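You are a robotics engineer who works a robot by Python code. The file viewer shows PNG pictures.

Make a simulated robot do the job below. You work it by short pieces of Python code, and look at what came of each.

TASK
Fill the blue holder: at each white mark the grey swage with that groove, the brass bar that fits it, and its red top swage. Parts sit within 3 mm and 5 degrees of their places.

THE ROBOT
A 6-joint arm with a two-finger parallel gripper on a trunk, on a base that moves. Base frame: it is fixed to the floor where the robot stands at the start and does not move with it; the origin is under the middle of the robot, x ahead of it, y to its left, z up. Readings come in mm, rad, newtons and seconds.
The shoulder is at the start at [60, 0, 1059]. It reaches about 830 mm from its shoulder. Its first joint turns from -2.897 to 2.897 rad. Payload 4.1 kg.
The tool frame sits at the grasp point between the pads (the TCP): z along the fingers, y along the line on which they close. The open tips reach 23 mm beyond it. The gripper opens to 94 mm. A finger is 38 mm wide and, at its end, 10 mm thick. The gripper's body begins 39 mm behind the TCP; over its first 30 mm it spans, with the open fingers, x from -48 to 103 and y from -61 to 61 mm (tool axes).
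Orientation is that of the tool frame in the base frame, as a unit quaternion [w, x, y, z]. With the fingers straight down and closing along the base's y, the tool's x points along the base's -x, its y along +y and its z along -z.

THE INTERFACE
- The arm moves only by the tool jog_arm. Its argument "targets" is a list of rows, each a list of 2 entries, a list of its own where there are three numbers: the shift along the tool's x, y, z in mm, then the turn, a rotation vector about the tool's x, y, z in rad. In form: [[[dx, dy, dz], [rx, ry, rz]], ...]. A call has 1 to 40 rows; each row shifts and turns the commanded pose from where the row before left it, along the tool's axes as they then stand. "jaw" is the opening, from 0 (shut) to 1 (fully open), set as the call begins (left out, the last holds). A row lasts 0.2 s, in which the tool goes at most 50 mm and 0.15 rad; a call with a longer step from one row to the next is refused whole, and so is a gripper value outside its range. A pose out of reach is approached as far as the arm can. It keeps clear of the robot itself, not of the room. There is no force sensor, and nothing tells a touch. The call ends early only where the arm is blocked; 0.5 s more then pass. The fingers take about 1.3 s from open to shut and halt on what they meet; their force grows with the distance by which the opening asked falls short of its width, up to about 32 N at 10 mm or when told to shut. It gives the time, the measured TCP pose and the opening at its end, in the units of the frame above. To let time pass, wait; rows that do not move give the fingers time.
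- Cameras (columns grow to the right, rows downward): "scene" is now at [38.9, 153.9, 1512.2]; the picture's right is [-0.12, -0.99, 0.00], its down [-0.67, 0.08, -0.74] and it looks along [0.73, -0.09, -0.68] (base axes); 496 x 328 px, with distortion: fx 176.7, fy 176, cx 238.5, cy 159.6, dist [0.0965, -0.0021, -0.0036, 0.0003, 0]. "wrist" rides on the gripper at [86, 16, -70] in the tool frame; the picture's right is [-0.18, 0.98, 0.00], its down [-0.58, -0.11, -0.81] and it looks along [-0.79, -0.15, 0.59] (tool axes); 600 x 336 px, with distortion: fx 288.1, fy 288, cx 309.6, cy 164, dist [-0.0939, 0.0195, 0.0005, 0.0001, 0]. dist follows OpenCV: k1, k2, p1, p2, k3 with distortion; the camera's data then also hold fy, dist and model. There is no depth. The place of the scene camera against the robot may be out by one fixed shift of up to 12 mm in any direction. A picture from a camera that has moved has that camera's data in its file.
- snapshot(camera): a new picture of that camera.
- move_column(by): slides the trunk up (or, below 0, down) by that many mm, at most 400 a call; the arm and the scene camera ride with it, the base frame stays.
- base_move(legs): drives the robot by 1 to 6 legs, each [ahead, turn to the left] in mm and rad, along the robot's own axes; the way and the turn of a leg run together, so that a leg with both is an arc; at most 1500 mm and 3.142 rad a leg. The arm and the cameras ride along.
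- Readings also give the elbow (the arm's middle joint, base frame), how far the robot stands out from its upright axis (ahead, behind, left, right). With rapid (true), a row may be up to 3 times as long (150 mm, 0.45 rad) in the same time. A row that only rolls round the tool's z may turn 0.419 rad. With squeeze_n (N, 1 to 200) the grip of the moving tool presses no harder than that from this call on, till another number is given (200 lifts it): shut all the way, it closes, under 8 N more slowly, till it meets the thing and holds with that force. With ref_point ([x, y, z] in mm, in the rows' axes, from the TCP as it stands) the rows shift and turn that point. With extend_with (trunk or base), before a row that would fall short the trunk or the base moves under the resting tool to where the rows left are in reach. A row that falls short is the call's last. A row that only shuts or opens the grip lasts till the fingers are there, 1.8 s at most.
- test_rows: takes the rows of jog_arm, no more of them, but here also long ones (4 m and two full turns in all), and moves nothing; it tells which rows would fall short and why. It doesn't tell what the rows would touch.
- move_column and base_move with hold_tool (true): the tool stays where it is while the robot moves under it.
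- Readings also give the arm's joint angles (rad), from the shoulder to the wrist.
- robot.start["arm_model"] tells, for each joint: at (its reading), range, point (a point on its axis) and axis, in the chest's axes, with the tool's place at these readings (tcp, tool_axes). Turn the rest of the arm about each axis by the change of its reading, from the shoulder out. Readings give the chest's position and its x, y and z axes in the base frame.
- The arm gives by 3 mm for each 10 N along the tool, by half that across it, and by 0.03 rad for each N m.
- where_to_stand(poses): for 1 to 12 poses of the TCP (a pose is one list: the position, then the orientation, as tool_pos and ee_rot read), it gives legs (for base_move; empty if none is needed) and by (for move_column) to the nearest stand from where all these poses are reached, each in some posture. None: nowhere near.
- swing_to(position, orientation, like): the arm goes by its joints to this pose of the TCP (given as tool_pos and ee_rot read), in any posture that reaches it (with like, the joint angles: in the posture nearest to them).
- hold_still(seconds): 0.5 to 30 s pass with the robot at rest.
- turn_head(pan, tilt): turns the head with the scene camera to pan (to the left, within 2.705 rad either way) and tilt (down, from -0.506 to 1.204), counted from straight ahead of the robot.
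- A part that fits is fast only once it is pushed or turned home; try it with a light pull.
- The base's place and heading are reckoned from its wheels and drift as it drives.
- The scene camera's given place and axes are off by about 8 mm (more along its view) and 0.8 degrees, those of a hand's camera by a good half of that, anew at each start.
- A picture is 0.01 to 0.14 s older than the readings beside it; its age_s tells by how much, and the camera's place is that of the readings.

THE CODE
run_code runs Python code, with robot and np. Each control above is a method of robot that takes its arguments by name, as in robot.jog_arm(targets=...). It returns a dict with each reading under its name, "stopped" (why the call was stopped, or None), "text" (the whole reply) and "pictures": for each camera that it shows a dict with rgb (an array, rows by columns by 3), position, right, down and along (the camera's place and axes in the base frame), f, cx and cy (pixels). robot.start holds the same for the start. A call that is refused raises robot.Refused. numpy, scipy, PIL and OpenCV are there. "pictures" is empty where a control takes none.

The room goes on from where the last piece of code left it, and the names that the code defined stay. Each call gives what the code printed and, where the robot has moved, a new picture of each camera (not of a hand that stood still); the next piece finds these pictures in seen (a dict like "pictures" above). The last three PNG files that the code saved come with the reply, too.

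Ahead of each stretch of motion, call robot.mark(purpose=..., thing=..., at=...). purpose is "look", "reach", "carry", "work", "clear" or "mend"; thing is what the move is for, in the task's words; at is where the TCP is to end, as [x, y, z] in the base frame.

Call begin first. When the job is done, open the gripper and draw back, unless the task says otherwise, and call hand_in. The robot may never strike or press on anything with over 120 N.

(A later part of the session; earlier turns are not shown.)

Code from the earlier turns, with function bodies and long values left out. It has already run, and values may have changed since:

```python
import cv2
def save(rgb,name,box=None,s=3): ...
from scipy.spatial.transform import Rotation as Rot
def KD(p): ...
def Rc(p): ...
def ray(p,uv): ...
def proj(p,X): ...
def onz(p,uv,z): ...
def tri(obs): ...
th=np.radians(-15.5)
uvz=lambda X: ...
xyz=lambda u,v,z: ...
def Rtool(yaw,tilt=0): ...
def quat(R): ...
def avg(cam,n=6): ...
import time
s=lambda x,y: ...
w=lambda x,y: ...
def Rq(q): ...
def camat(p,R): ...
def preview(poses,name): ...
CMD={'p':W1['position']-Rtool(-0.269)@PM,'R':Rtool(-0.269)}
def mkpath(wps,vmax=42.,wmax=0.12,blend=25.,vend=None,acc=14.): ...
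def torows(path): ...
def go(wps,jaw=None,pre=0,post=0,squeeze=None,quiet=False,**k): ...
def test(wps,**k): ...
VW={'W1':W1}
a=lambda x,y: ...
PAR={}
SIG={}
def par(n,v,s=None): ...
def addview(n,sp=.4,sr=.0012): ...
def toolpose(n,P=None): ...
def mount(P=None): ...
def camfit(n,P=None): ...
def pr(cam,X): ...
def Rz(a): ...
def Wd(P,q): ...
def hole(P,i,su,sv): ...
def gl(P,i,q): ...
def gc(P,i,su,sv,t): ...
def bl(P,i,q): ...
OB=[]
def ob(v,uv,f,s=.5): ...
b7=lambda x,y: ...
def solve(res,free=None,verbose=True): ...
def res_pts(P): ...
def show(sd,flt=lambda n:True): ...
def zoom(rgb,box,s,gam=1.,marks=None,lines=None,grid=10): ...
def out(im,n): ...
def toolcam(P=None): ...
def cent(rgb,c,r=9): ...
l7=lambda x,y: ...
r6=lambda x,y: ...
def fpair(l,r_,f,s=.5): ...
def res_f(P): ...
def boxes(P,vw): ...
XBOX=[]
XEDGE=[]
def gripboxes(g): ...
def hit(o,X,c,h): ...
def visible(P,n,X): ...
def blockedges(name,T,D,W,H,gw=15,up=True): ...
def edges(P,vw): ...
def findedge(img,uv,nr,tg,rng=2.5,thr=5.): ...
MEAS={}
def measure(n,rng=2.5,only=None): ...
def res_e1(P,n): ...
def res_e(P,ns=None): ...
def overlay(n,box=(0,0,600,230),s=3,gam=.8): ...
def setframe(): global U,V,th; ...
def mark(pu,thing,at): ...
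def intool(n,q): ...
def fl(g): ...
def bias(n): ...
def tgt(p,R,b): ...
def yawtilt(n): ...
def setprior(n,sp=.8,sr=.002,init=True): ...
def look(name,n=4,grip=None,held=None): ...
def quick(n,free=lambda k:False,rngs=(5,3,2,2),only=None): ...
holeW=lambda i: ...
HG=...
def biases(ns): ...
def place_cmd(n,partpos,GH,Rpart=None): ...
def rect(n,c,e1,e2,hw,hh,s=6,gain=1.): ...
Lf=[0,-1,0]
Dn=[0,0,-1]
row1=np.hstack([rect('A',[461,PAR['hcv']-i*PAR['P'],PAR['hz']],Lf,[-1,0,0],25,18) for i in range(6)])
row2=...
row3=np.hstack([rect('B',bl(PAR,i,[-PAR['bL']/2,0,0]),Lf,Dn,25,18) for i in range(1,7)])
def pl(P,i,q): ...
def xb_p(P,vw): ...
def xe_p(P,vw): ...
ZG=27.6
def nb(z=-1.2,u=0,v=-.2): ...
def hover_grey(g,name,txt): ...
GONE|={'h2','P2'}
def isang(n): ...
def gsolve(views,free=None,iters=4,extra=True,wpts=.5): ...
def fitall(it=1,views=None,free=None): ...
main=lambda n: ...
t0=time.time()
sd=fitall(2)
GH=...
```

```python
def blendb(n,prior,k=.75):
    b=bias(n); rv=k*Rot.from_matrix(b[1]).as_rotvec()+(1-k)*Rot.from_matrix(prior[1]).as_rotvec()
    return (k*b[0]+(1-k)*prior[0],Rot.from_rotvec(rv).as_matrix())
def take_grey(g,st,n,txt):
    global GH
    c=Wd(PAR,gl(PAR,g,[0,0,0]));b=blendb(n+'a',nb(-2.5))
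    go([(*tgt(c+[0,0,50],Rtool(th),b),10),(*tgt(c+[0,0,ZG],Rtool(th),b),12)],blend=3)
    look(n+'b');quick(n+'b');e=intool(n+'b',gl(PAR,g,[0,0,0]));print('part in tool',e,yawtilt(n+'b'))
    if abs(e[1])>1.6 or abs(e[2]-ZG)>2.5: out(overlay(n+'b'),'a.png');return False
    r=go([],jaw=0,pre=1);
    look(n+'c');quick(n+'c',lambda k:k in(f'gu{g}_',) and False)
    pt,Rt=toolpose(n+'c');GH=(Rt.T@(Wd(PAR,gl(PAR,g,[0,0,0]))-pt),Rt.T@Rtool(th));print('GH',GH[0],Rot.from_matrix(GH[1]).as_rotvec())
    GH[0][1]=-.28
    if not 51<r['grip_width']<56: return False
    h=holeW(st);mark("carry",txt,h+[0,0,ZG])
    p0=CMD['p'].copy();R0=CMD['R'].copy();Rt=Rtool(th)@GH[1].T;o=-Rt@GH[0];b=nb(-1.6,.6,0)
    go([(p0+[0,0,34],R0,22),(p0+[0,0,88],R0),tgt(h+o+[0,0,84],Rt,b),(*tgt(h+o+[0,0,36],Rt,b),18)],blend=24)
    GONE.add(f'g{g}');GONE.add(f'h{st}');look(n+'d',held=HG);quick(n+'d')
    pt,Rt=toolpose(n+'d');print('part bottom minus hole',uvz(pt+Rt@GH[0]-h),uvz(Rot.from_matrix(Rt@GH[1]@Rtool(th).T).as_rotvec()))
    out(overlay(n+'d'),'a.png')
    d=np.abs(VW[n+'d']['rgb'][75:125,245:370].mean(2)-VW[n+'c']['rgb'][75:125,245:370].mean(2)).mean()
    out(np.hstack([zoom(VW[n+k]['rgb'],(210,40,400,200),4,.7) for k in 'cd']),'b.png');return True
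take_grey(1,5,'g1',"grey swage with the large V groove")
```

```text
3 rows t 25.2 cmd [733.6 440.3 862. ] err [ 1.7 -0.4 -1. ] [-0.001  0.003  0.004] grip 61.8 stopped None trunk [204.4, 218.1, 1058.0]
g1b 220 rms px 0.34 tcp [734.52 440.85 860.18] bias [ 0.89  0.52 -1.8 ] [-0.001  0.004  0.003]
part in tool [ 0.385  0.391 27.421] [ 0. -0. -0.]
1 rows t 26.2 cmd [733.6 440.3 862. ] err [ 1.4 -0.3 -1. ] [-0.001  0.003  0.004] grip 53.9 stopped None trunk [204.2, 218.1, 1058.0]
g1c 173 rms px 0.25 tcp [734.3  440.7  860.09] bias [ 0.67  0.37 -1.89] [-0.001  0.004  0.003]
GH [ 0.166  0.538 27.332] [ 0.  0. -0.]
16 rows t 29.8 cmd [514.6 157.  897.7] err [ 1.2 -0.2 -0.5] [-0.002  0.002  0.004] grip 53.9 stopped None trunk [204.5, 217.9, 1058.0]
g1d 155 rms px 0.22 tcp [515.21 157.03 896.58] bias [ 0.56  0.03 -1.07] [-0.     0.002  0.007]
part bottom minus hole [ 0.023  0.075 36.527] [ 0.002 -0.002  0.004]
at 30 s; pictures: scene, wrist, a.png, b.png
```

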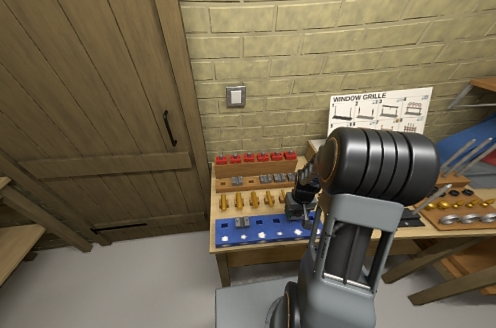

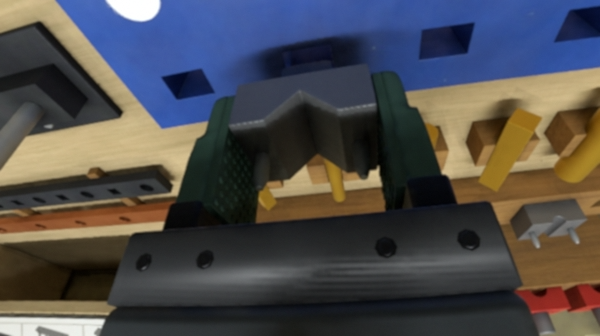

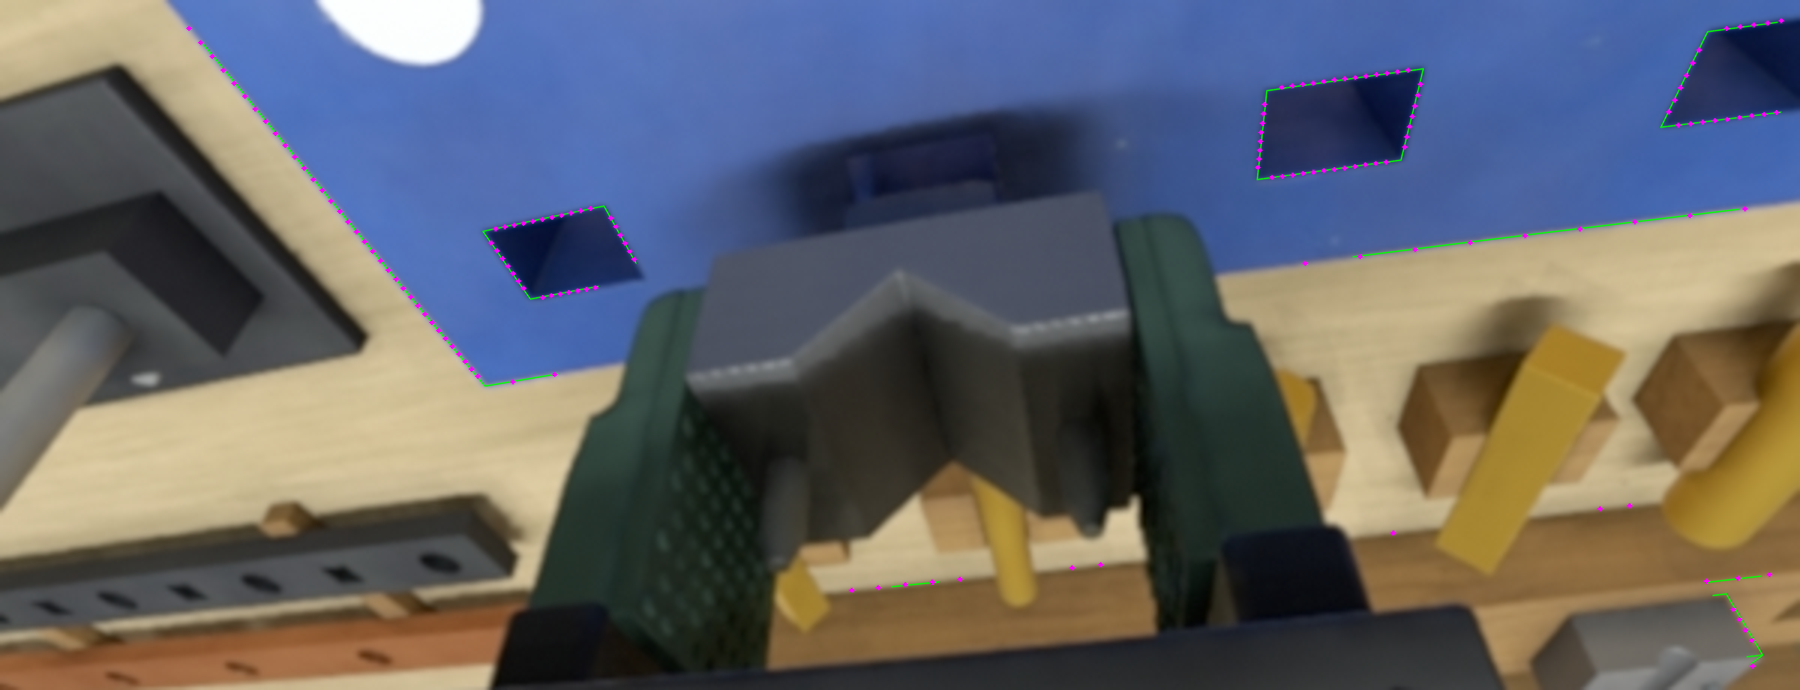

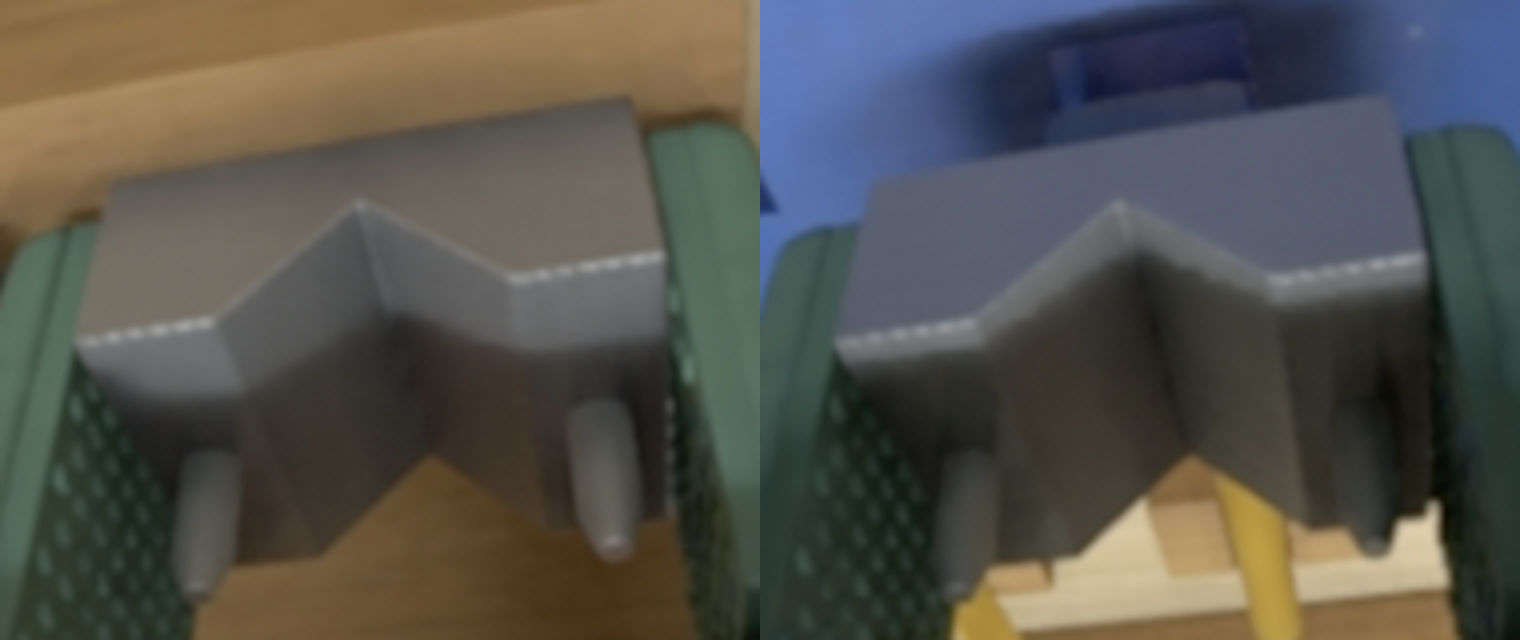

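```python
def put_grey(st,n,k=.7):
    h=holeW(st);pt,Rt=toolpose(n+'d');e=pt+Rt@GH[0]-h;z=e[2];e[2]=0
    p0=CMD['p']-k*e;R0=CMD['R'].copy()
    go([(p0+[0,0,-5],R0,6),(p0+[0,0,-13],R0,6),(p0+[0,0,-z-1.],R0,11)],blend=2)
    look(n+'e',held=HG);quick(n+'e');pt,Rt=toolpose(n+'e');e=uvz(pt+Rt@GH[0]-h);print('part bottom minus hole',e)
    out(np.hstack([zoom(VW[n+k]['rgb'],(210,40,400,200),4,.7) for k in 'de']),'b.png')
    GONE.add(f'P{st}');return abs(e[2])<1.6
if put_grey(5,'g1'): hover_grey(6,'g6a',"grey swage with the hexagon groove")
```

```text
5 rows t 31.3 cmd [514.6 156.9 860.1] err [1.  0.9 1. ] [-0.002  0.002  0.004] grip 53.9 stopped None trunk [204.2, 218.0, 1058.1]
g1e 126 rms px 0.16 tcp [515.44 157.47 860.51] bias [0.81 0.53 0.38] [-0.003  0.     0.004]
part bottom minus hole [0.302 0.452 0.455]
11 rows t 34.8 cmd [734.2  86.4 890. ] err [ 1.  -1.2 -0.5] [-0.002  0.002  0.004] grip 61.7 stopped None trunk [204.2, 218.1, 1058.0]
g6a 218 rms px 0.35 tcp [734.33  86.15 888.6 ] bias [ 0.17 -0.28 -1.36] [-0.003  0.007  0.005]
part in tool [ 0.019  0.146 55.838] [-0.001  0.003  0.002]
at 35 s; pictures: scene, wrist, b.png, a.png
```

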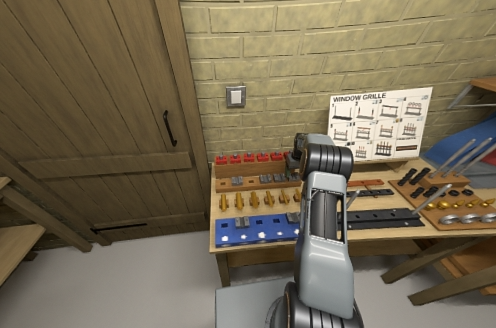

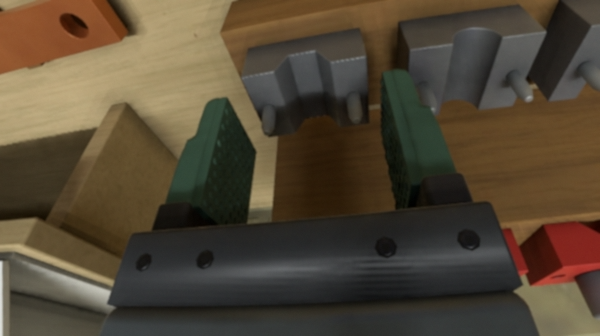

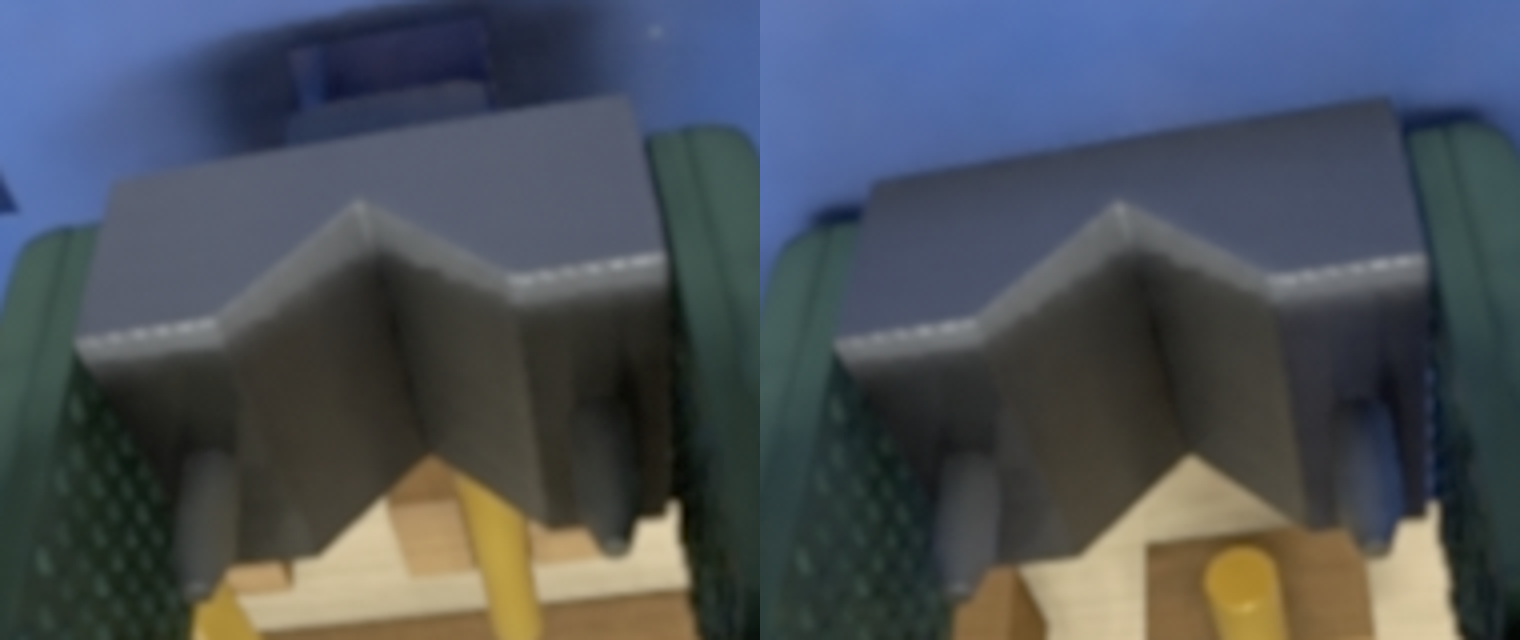

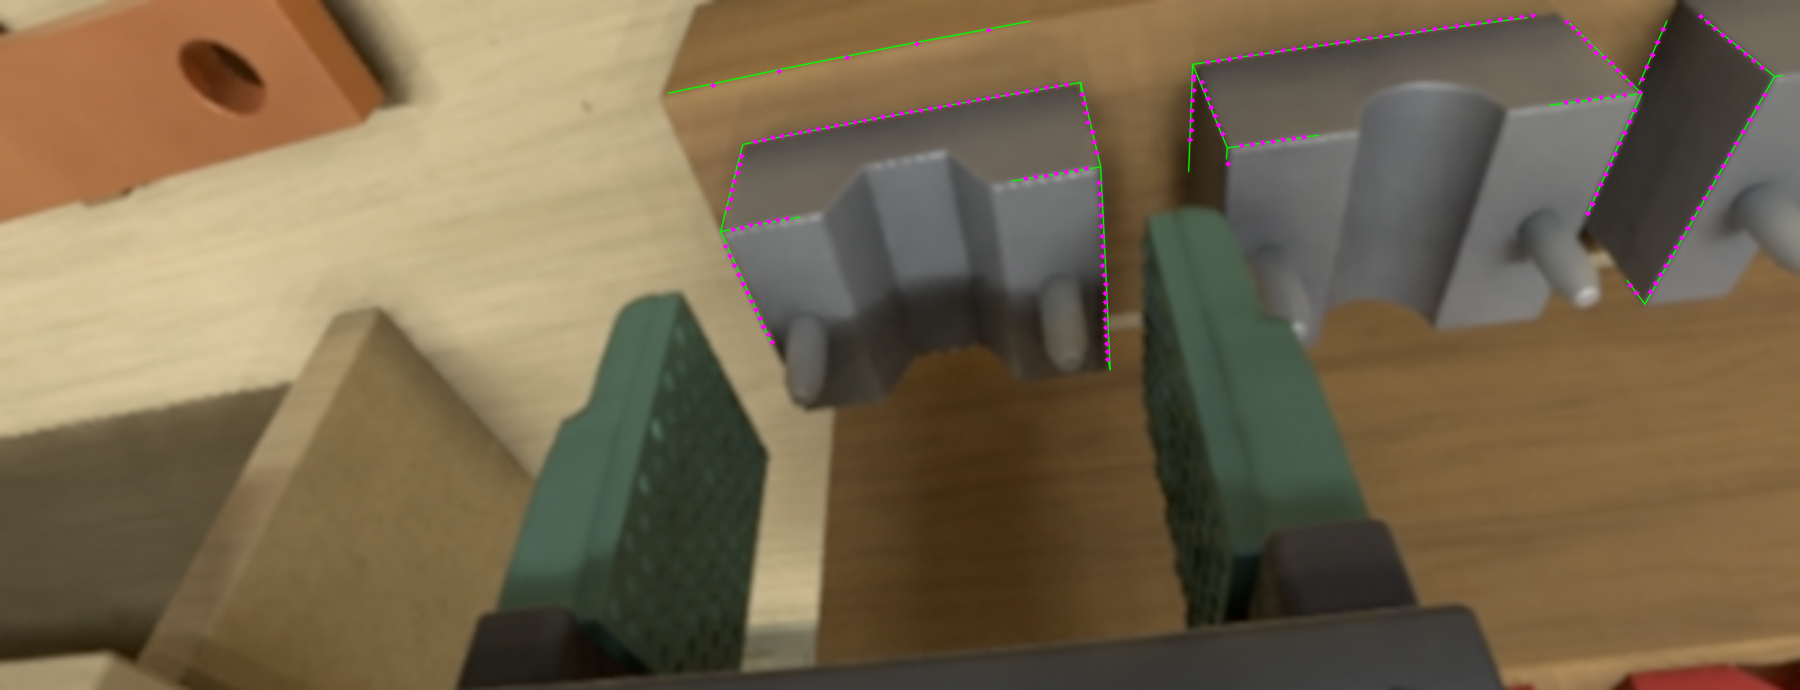

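```python
take_grey(6,3,'g6',"grey swage with the hexagon groove")
```

```text
3 rows t 35.8 cmd [734.   86.5 862. ] err [ 1.4 -0.6  0.9] [-0.003  0.004  0.005] grip 61.7 stopped None trunk [204.2, 218.0, 1058.0]
g6b 215 rms px 0.31 tcp [734.49  87.17 861.85] bias [ 0.46  0.67 -0.16] [-0.005  0.009  0.005]
part in tool [ 0.255 -0.856 29.093] [-0.003  0.003  0.001]
1 rows t 36.9 cmd [734.   86.5 862. ] err [ 1.1 -0.1 -0. ] [-0.004 -0.002  0.001] grip 53.8 stopped None trunk [204.2, 218.0, 1058.0]
g6c 175 rms px 0.29 tcp [734.1   86.11 861.63] bias [ 0.06 -0.39 -0.38] [-0.004  0.003  0.001]
GH [ 0.016  0.178 28.87 ] [-0.002  0.003 -0.003]
15 rows t 40.3 cmd [514.4 299.1 899.2] err [ 1.2 -1.3  1.2] [0.    0.003 0.003] grip 53.8 stopped None trunk [204.5, 218.0, 1058.0]
g6d 207 rms px 0.52 tcp [514.95 298.84 899.7 ] bias [ 0.51 -0.29  0.51] [-0.     0.001 -0.001]
part bottom minus hole [ 0.01  -0.239 38.112] [ 0.002 -0.003 -0.004]
at 40 s; pictures: scene, wrist, a.png, b.png
```

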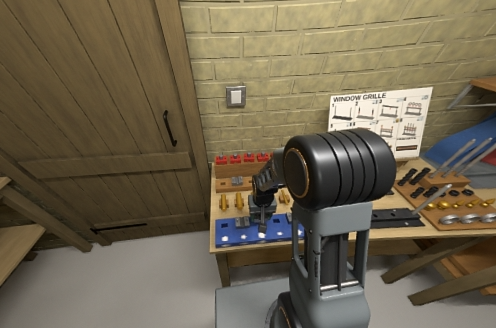

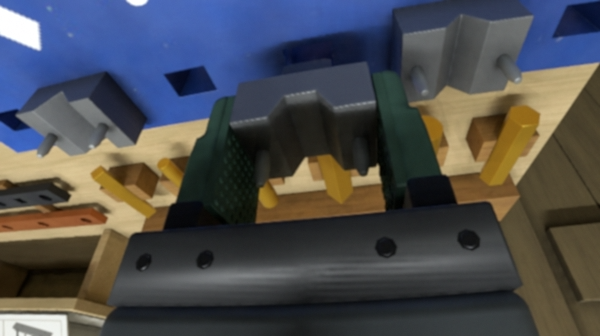

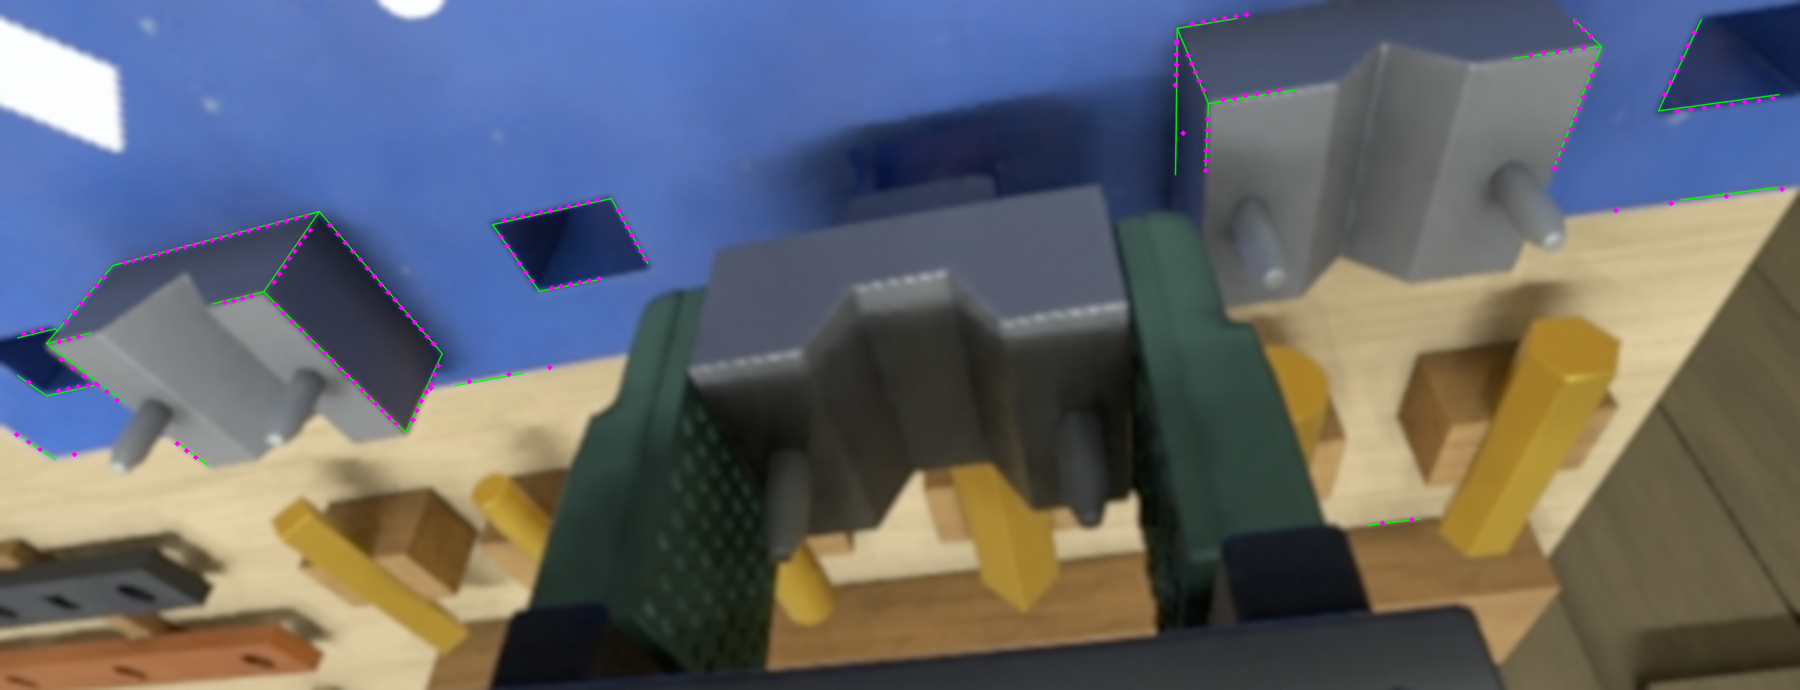

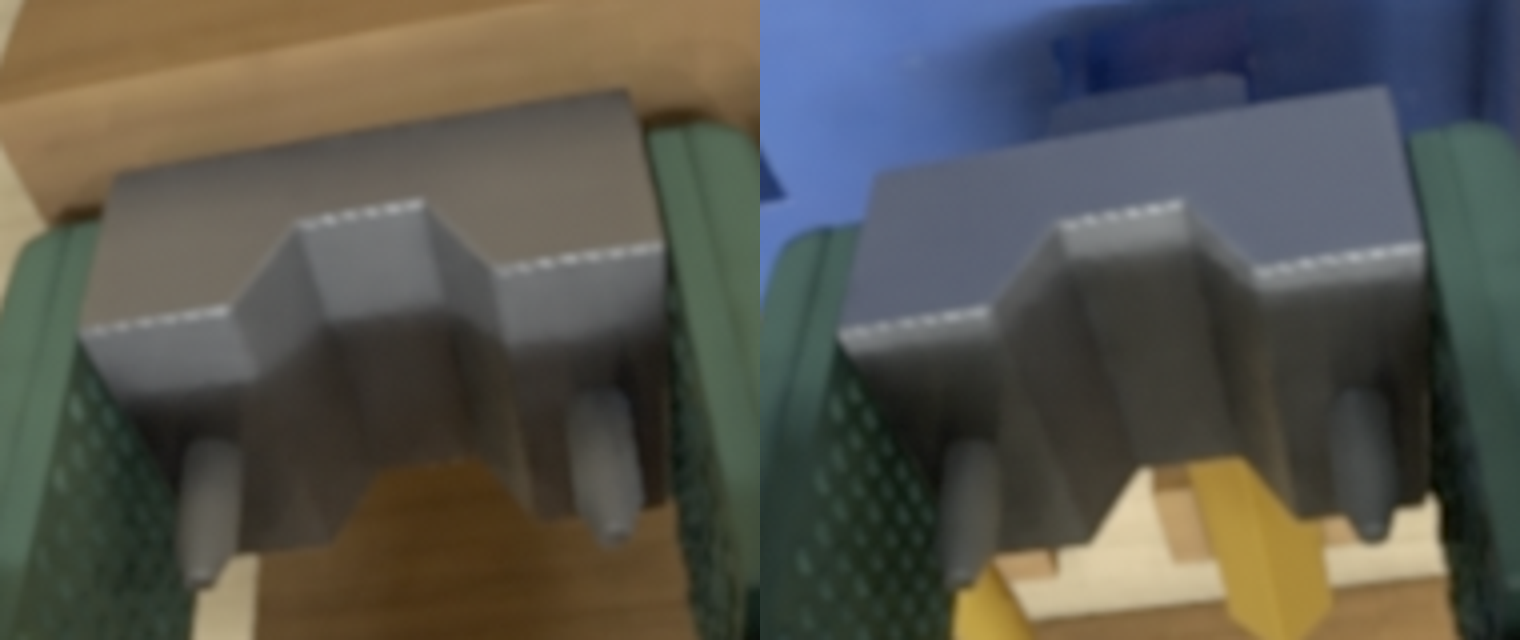

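```python
def quick(n,free=lambda k:False,rngs=(5,3,2,2),only=None):
    fr=lambda k:k.startswith(n+'.') or free(k) or (k[:2] in('pu','pv','py') and k.endswith('_') and any(e.startswith('p'+k[2]) for e in MEAS[n]['ks']))
    for rng in rngs:
        measure(n,rng,only);sd=gsolve([n],fr,iters=3,extra=False)
    b=bias(n)
    print(n,len(MEAS[n]['T']),'rms px',np.sqrt(np.mean(res_e1(PAR,n)**2)).round(2),'tcp',uvz(toolpose(n)[0]).round(2),'bias',uvz(b[0]).round(2),uvz(Rot.from_matrix(b[1]).as_rotvec()).round(4));return sd
for i in range(1,7):
    q=hole(PAR,i,0,0);par(f'pu{i}_',q[0],.7);par(f'pv{i}_',q[1],.7);par(f'py{i}_',0,.015)
sd=quick('g6d');show(sd,lambda n:'.' not in n)
pt,Rt=toolpose('g6d');print(uvz(pt+Rt@GH[0]-holeW(3)))
if put_grey(3,'g6'): hover_grey(2,'g2a',"grey swage with the small round groove")
```

```text
g6d 207 rms px 0.3 tcp [514.81 298.9  899.75] bias [ 0.38 -0.22  0.56] [-0.    -0.     0.003]
pu2_=514.65±0.10  pv2_=369.68±0.10  py2_=-0.0001896±0.0021  pu5_=515.85±0.08  pv5_=156.39±0.13  py5_=-0.0006598±0.0021
[-0.108 -0.167 38.163]
5 rows t 41.5 cmd [514.5 299.2 860. ] err [1.8 0.4 1.7] [0.    0.003 0.003] grip 53.9 stopped None trunk [203.9, 218.2, 1058.2]
g6e 211 rms px 0.32 tcp [515.82 298.6  861.55] bias [ 1.31 -0.64  1.52] [-0.     0.002  0.003]
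part bottom minus hole [ 0.852 -0.467 -0.041]
11 rows t 44.9 cmd [734.1 370.4 890. ] err [-1.1 -0.5  0.2] [-0.002  0.002 -0.   ] grip 61.8 stopped None trunk [204.4, 218.1, 1058.0]
g2a 231 rms px 0.21 tcp [733.03 370.53 889.92] bias [-1.06  0.15 -0.04] [-0.     0.001  0.   ]
part in tool [-0.892 -0.46  57.161] [ 0.002 -0.003 -0.003]
at 45 s; pictures: scene, wrist, b.png, a.png
```

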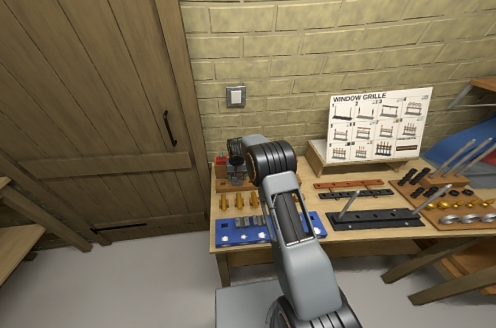

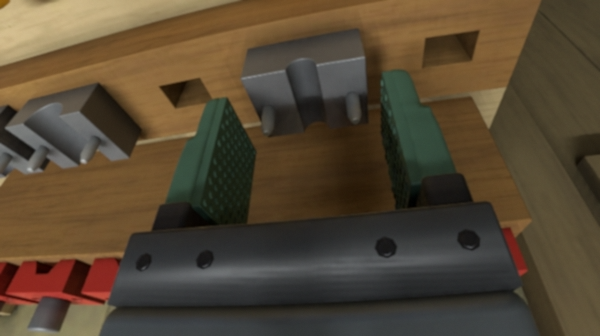

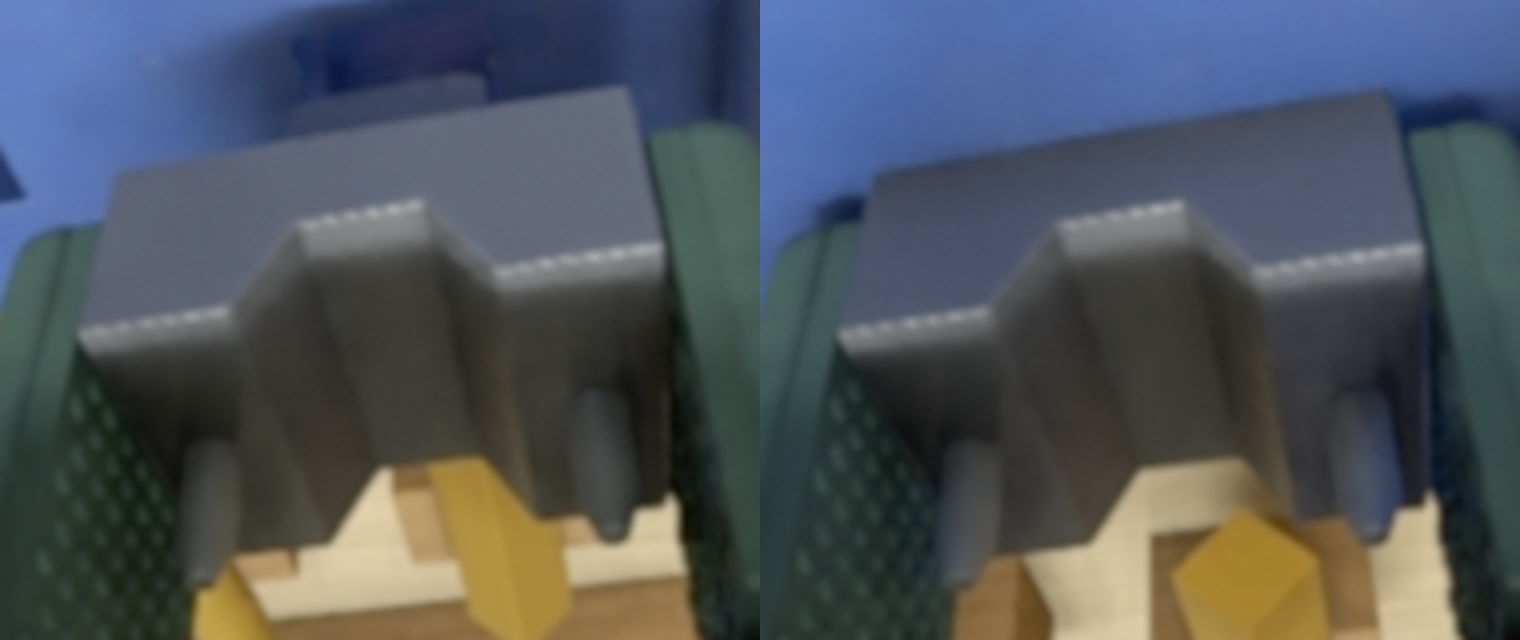

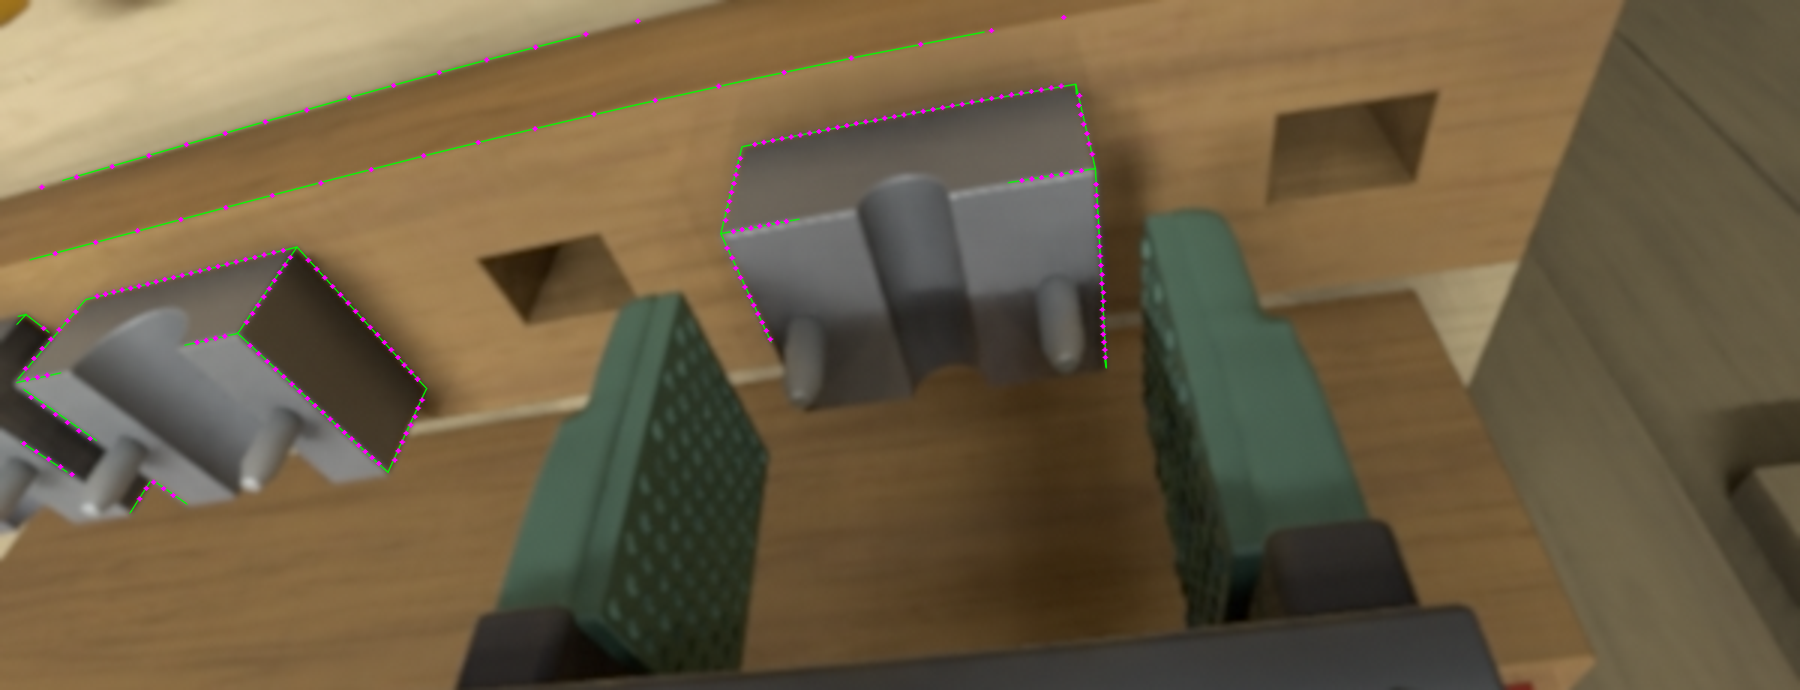

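```python
_nb=nb
def nb(z=-1.2,u=0,v=-.2): return (xyz(u-.3,v,z+1.2),Rot.from_rotvec(xyz(-.001,.002,.002)).as_matrix())
take_grey(2,4,'g2',"grey swage with the small round groove")
```

```text
3 rows t 45.8 cmd [735.  370.1 860.7] err [ 0.1 -1.7  0.5] [-0.    -0.001 -0.003] grip 61.8 stopped None trunk [204.3, 218.1, 1058.0]
g2b 234 rms px 0.23 tcp [734.28 369.9  859.69] bias [-0.68 -0.22 -1.02] [ 0.    -0.003 -0.003]
part in tool [ 0.298  0.271 26.931] [ 0.    -0.004 -0.004]
1 rows t 47.2 cmd [735.  370.1 860.7] err [ 0.2 -1.6  0.6] [ 0.    -0.003 -0.003] grip 54.0 stopped None trunk [204.2, 218.1, 1058.0]
g2c 183 rms px 0.16 tcp [734.61 369.47 859.54] bias [-0.35 -0.64 -1.18] [ 0.001 -0.002 -0.003]
GH [ 0.601  0.679 26.775] [ 0.001  0.003 -0.003]
14 rows t 50.4 cmd [515.3 228.  895.9] err [ 0.4 -0.1 -0.8] [-0.002  0.003  0.002] grip 54.0 stopped None trunk [204.3, 218.0, 1058.0]
g2d 240 rms px 0.38 tcp [515.23 228.9  894.56] bias [-0.08  0.88 -1.34] [-0.002 -0.001  0.001]
part bottom minus hole [-0.316  0.858 35.063] [-0.001 -0.003 -0.001]
at 50 s; pictures: scene, wrist, a.png, b.png
```

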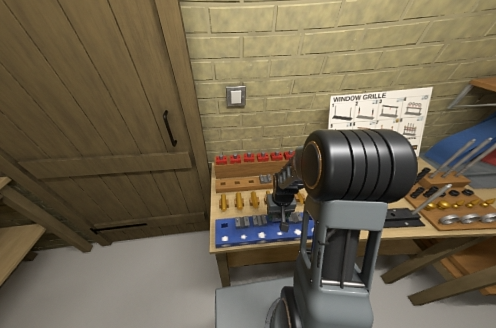

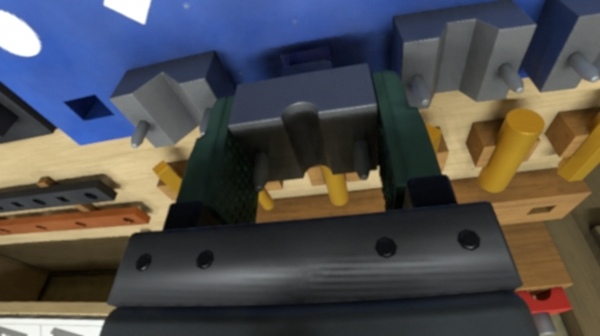

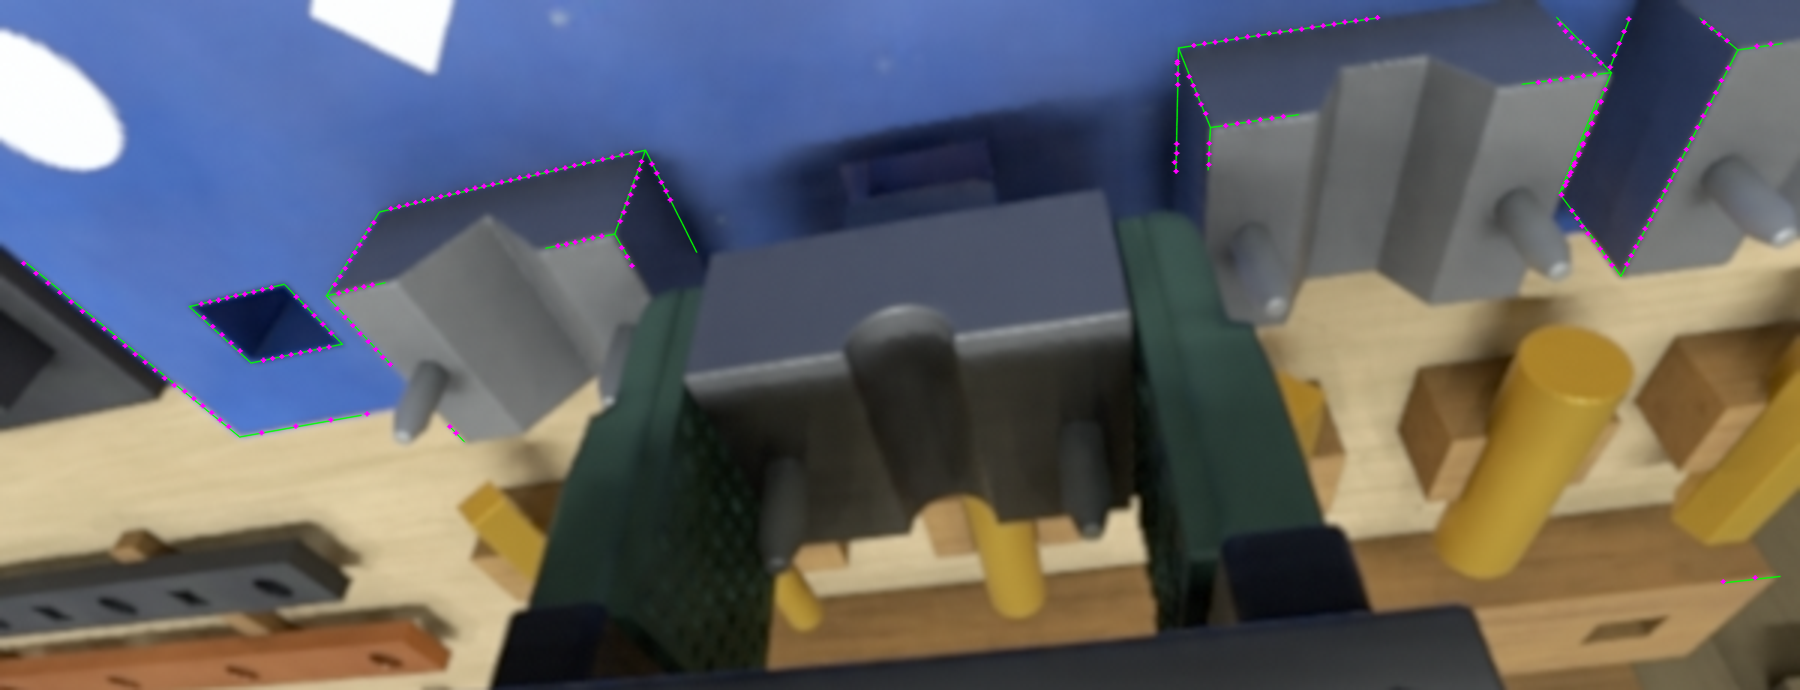

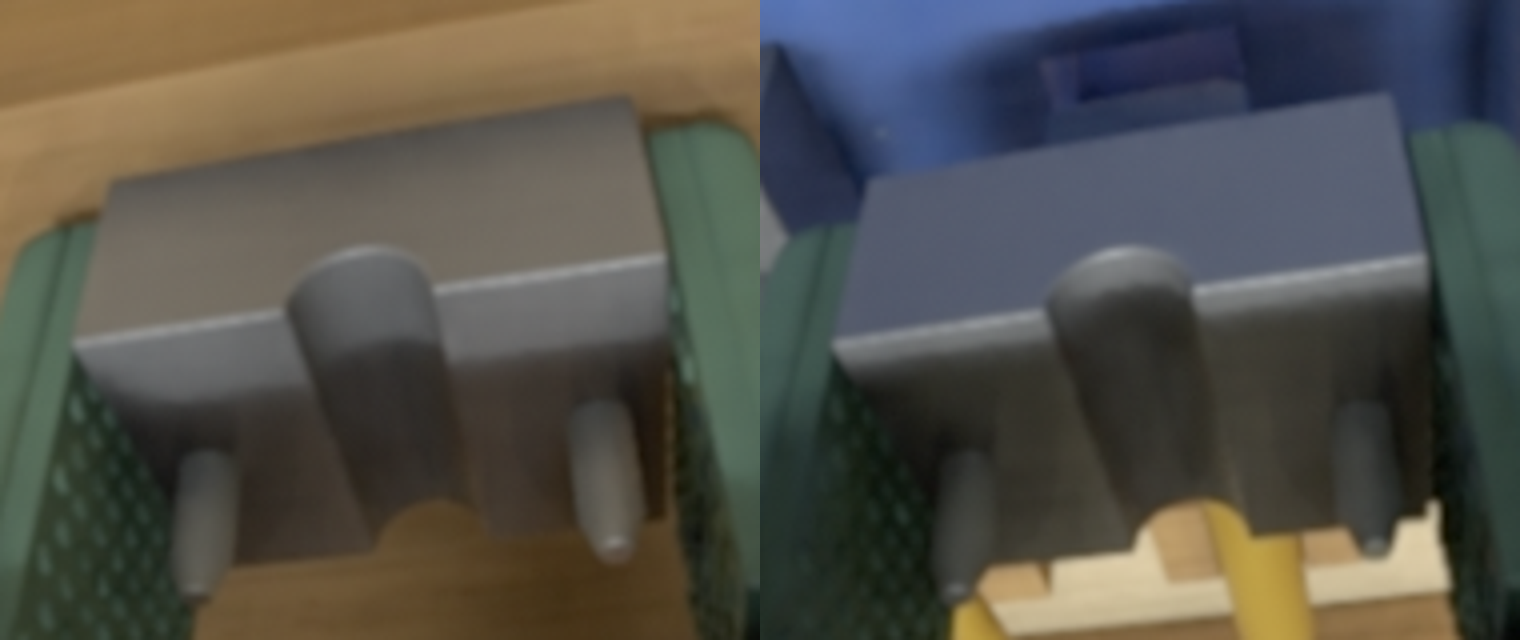

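```python
if put_grey(4,'g2'): hover_grey(4,'g4a',"grey swage with the large round groove")
```

```text
5 rows t 51.8 cmd [515.5 227.4 859.8] err [ 1.3  0.4 -0.2] [-0.002  0.003  0.002] grip 54.0 stopped None trunk [204.2, 218.1, 1058.1]
g2e 218 rms px 0.42 tcp [516.09 227.37 859.61] bias [ 0.56 -0.04 -0.22] [-0.004  0.001  0.003]
part bottom minus hole [ 0.494 -0.714  0.114]
11 rows t 55.4 cmd [734.4 228.1 888.8] err [ 0.   0.1 -1.5] [-0.001  0.    -0.001] grip 62.2 stopped None trunk [204.3, 218.0, 1058.0]
g4a 206 rms px 0.24 tcp [733.4  228.18 886.1 ] bias [-1.03  0.1  -2.66] [ 0.001  0.002 -0.001]
part in tool [-0.702 -0.395 53.342] [ 0.002 -0.001 -0.003]
at 55 s; pictures: scene, wrist, b.png, a.png
```

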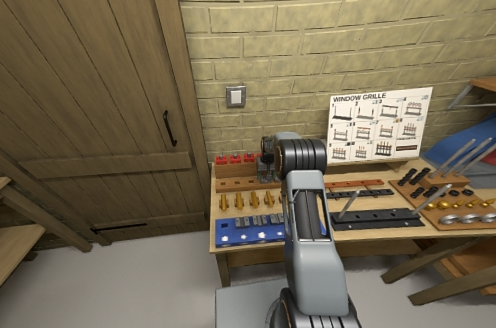

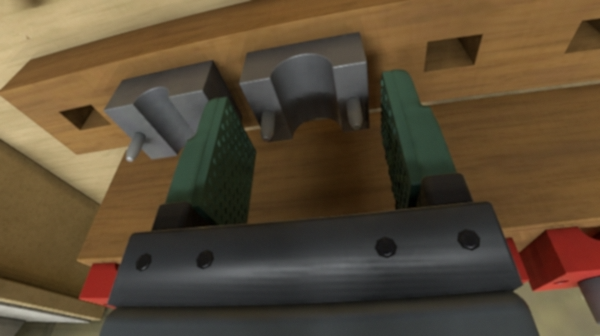

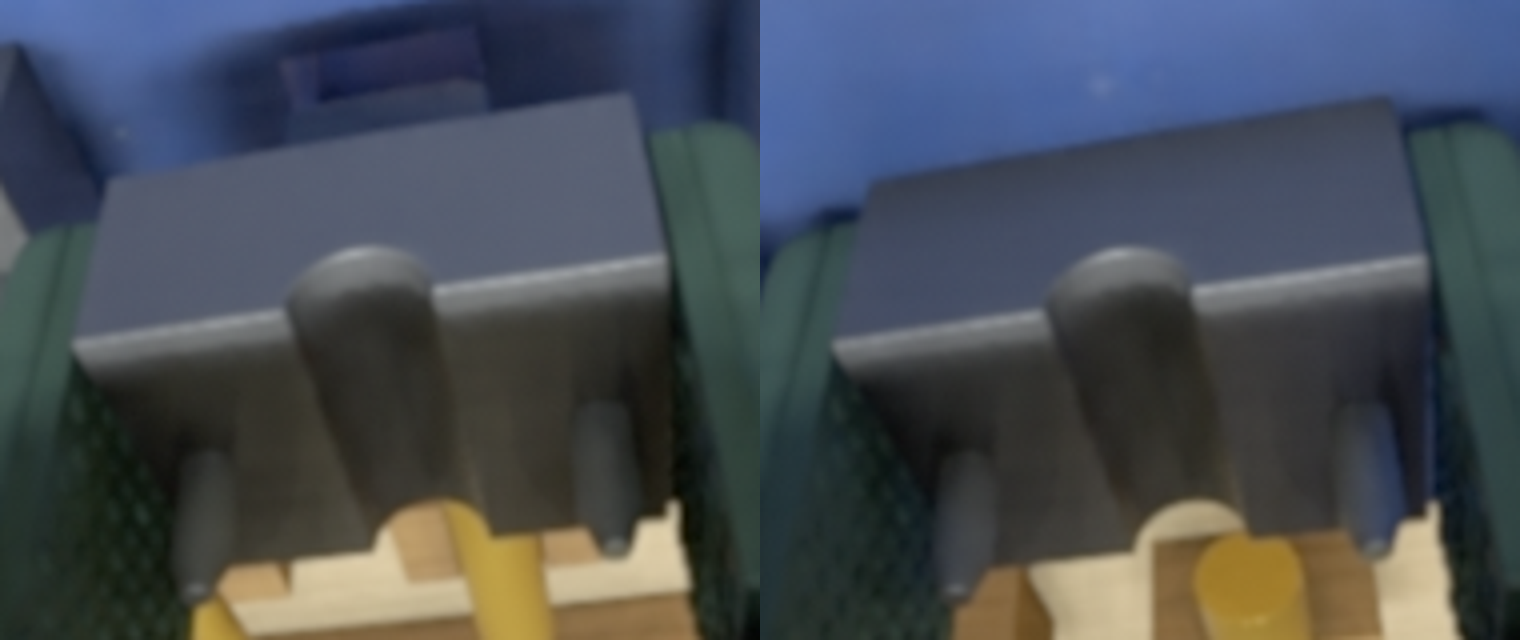

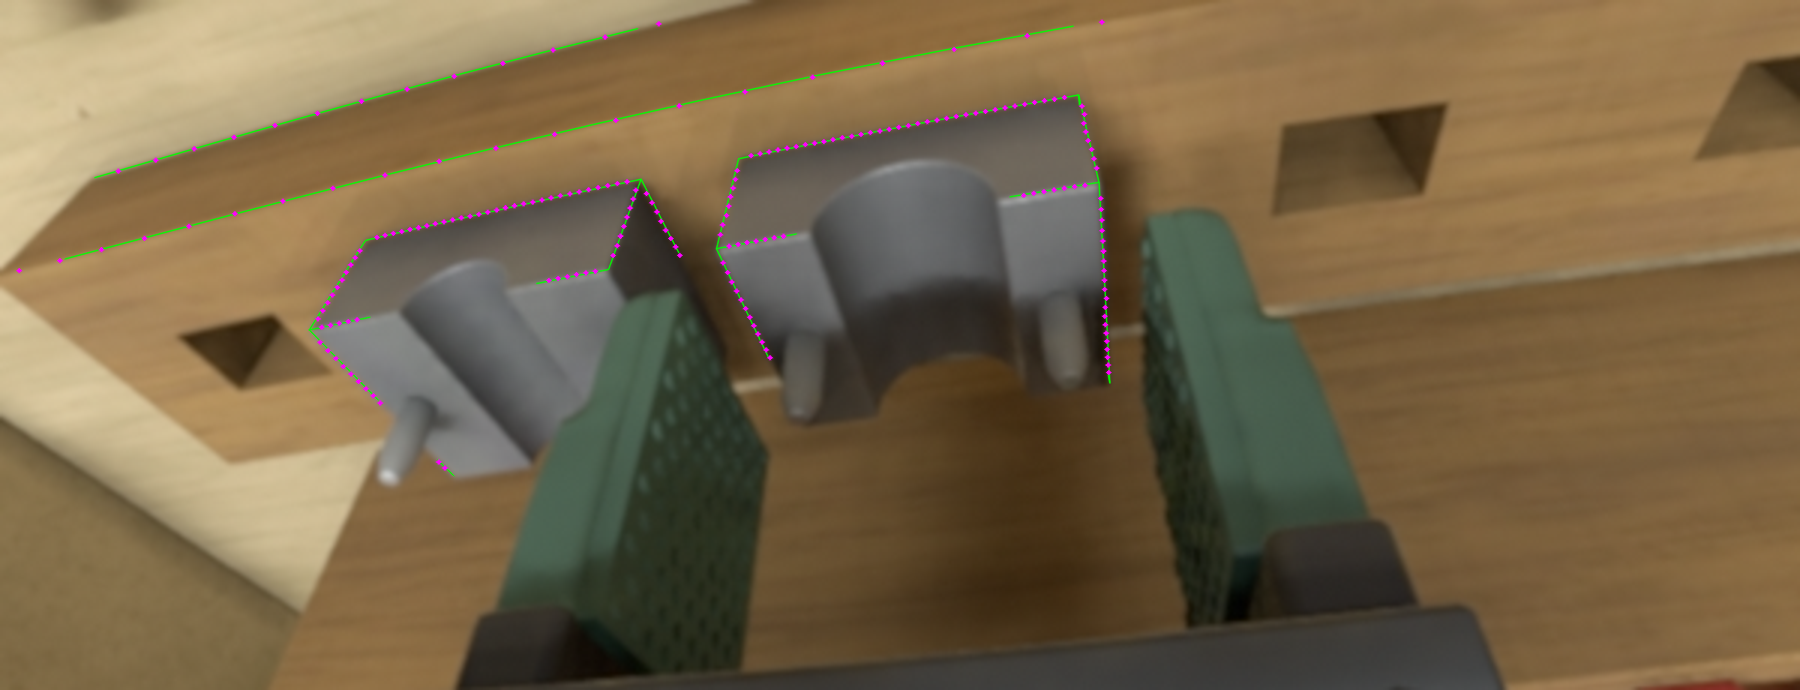

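```python
LB=[bias('g4a')]
def nb(z=-1.2,u=0,v=-.2):
    b=LB[0];return (b[0]+xyz(u,0,(z+1.2)*.5),b[1])
take_grey(4,6,'g4',"grey swage with the large round groove")
```

```text
3 rows t 56.4 cmd [735.1 227.8 863.2] err [ 0.4 -0.4 -1.6] [ 0.001 -0.    -0.004] grip 62.2 stopped None trunk [204.3, 218.0, 1058.0]
g4b 209 rms px 0.36 tcp [734.42 228.18 860.7 ] bias [-0.73  0.4  -2.48] [ 0.002 -0.001 -0.004]
part in tool [ 0.357 -0.33  27.939] [ 0.001 -0.002 -0.003]
1 rows t 57.5 cmd [735.1 227.8 863.2] err [ 0.4 -0.4 -1.5] [-0.001 -0.003  0.002] grip 53.6 stopped None trunk [204.2, 218.1, 1058.0]
g4c 176 rms px 0.21 tcp [734.47 228.32 860.86] bias [-0.67  0.54 -2.32] [ 0.002 -0.001  0.002]
GH [ 0.421 -0.471 28.098] [0.001 0.002 0.003]
14 rows t 60.8 cmd [515.9  85.9 899.7] err [ 2.6 -1.1 -1.3] [-0.002 -0.     0.   ] grip 53.6 stopped None trunk [204.3, 217.9, 1058.0]
g4d 117 rms px 0.33 tcp [517.07  85.03 898.25] bias [ 1.2  -0.82 -1.43] [ 0.002 -0.003 -0.001]
part bottom minus hole [ 1.762 -0.886 37.43 ] [ 0.001 -0.005  0.001]
at 61 s; pictures: scene, wrist, a.png, b.png
```

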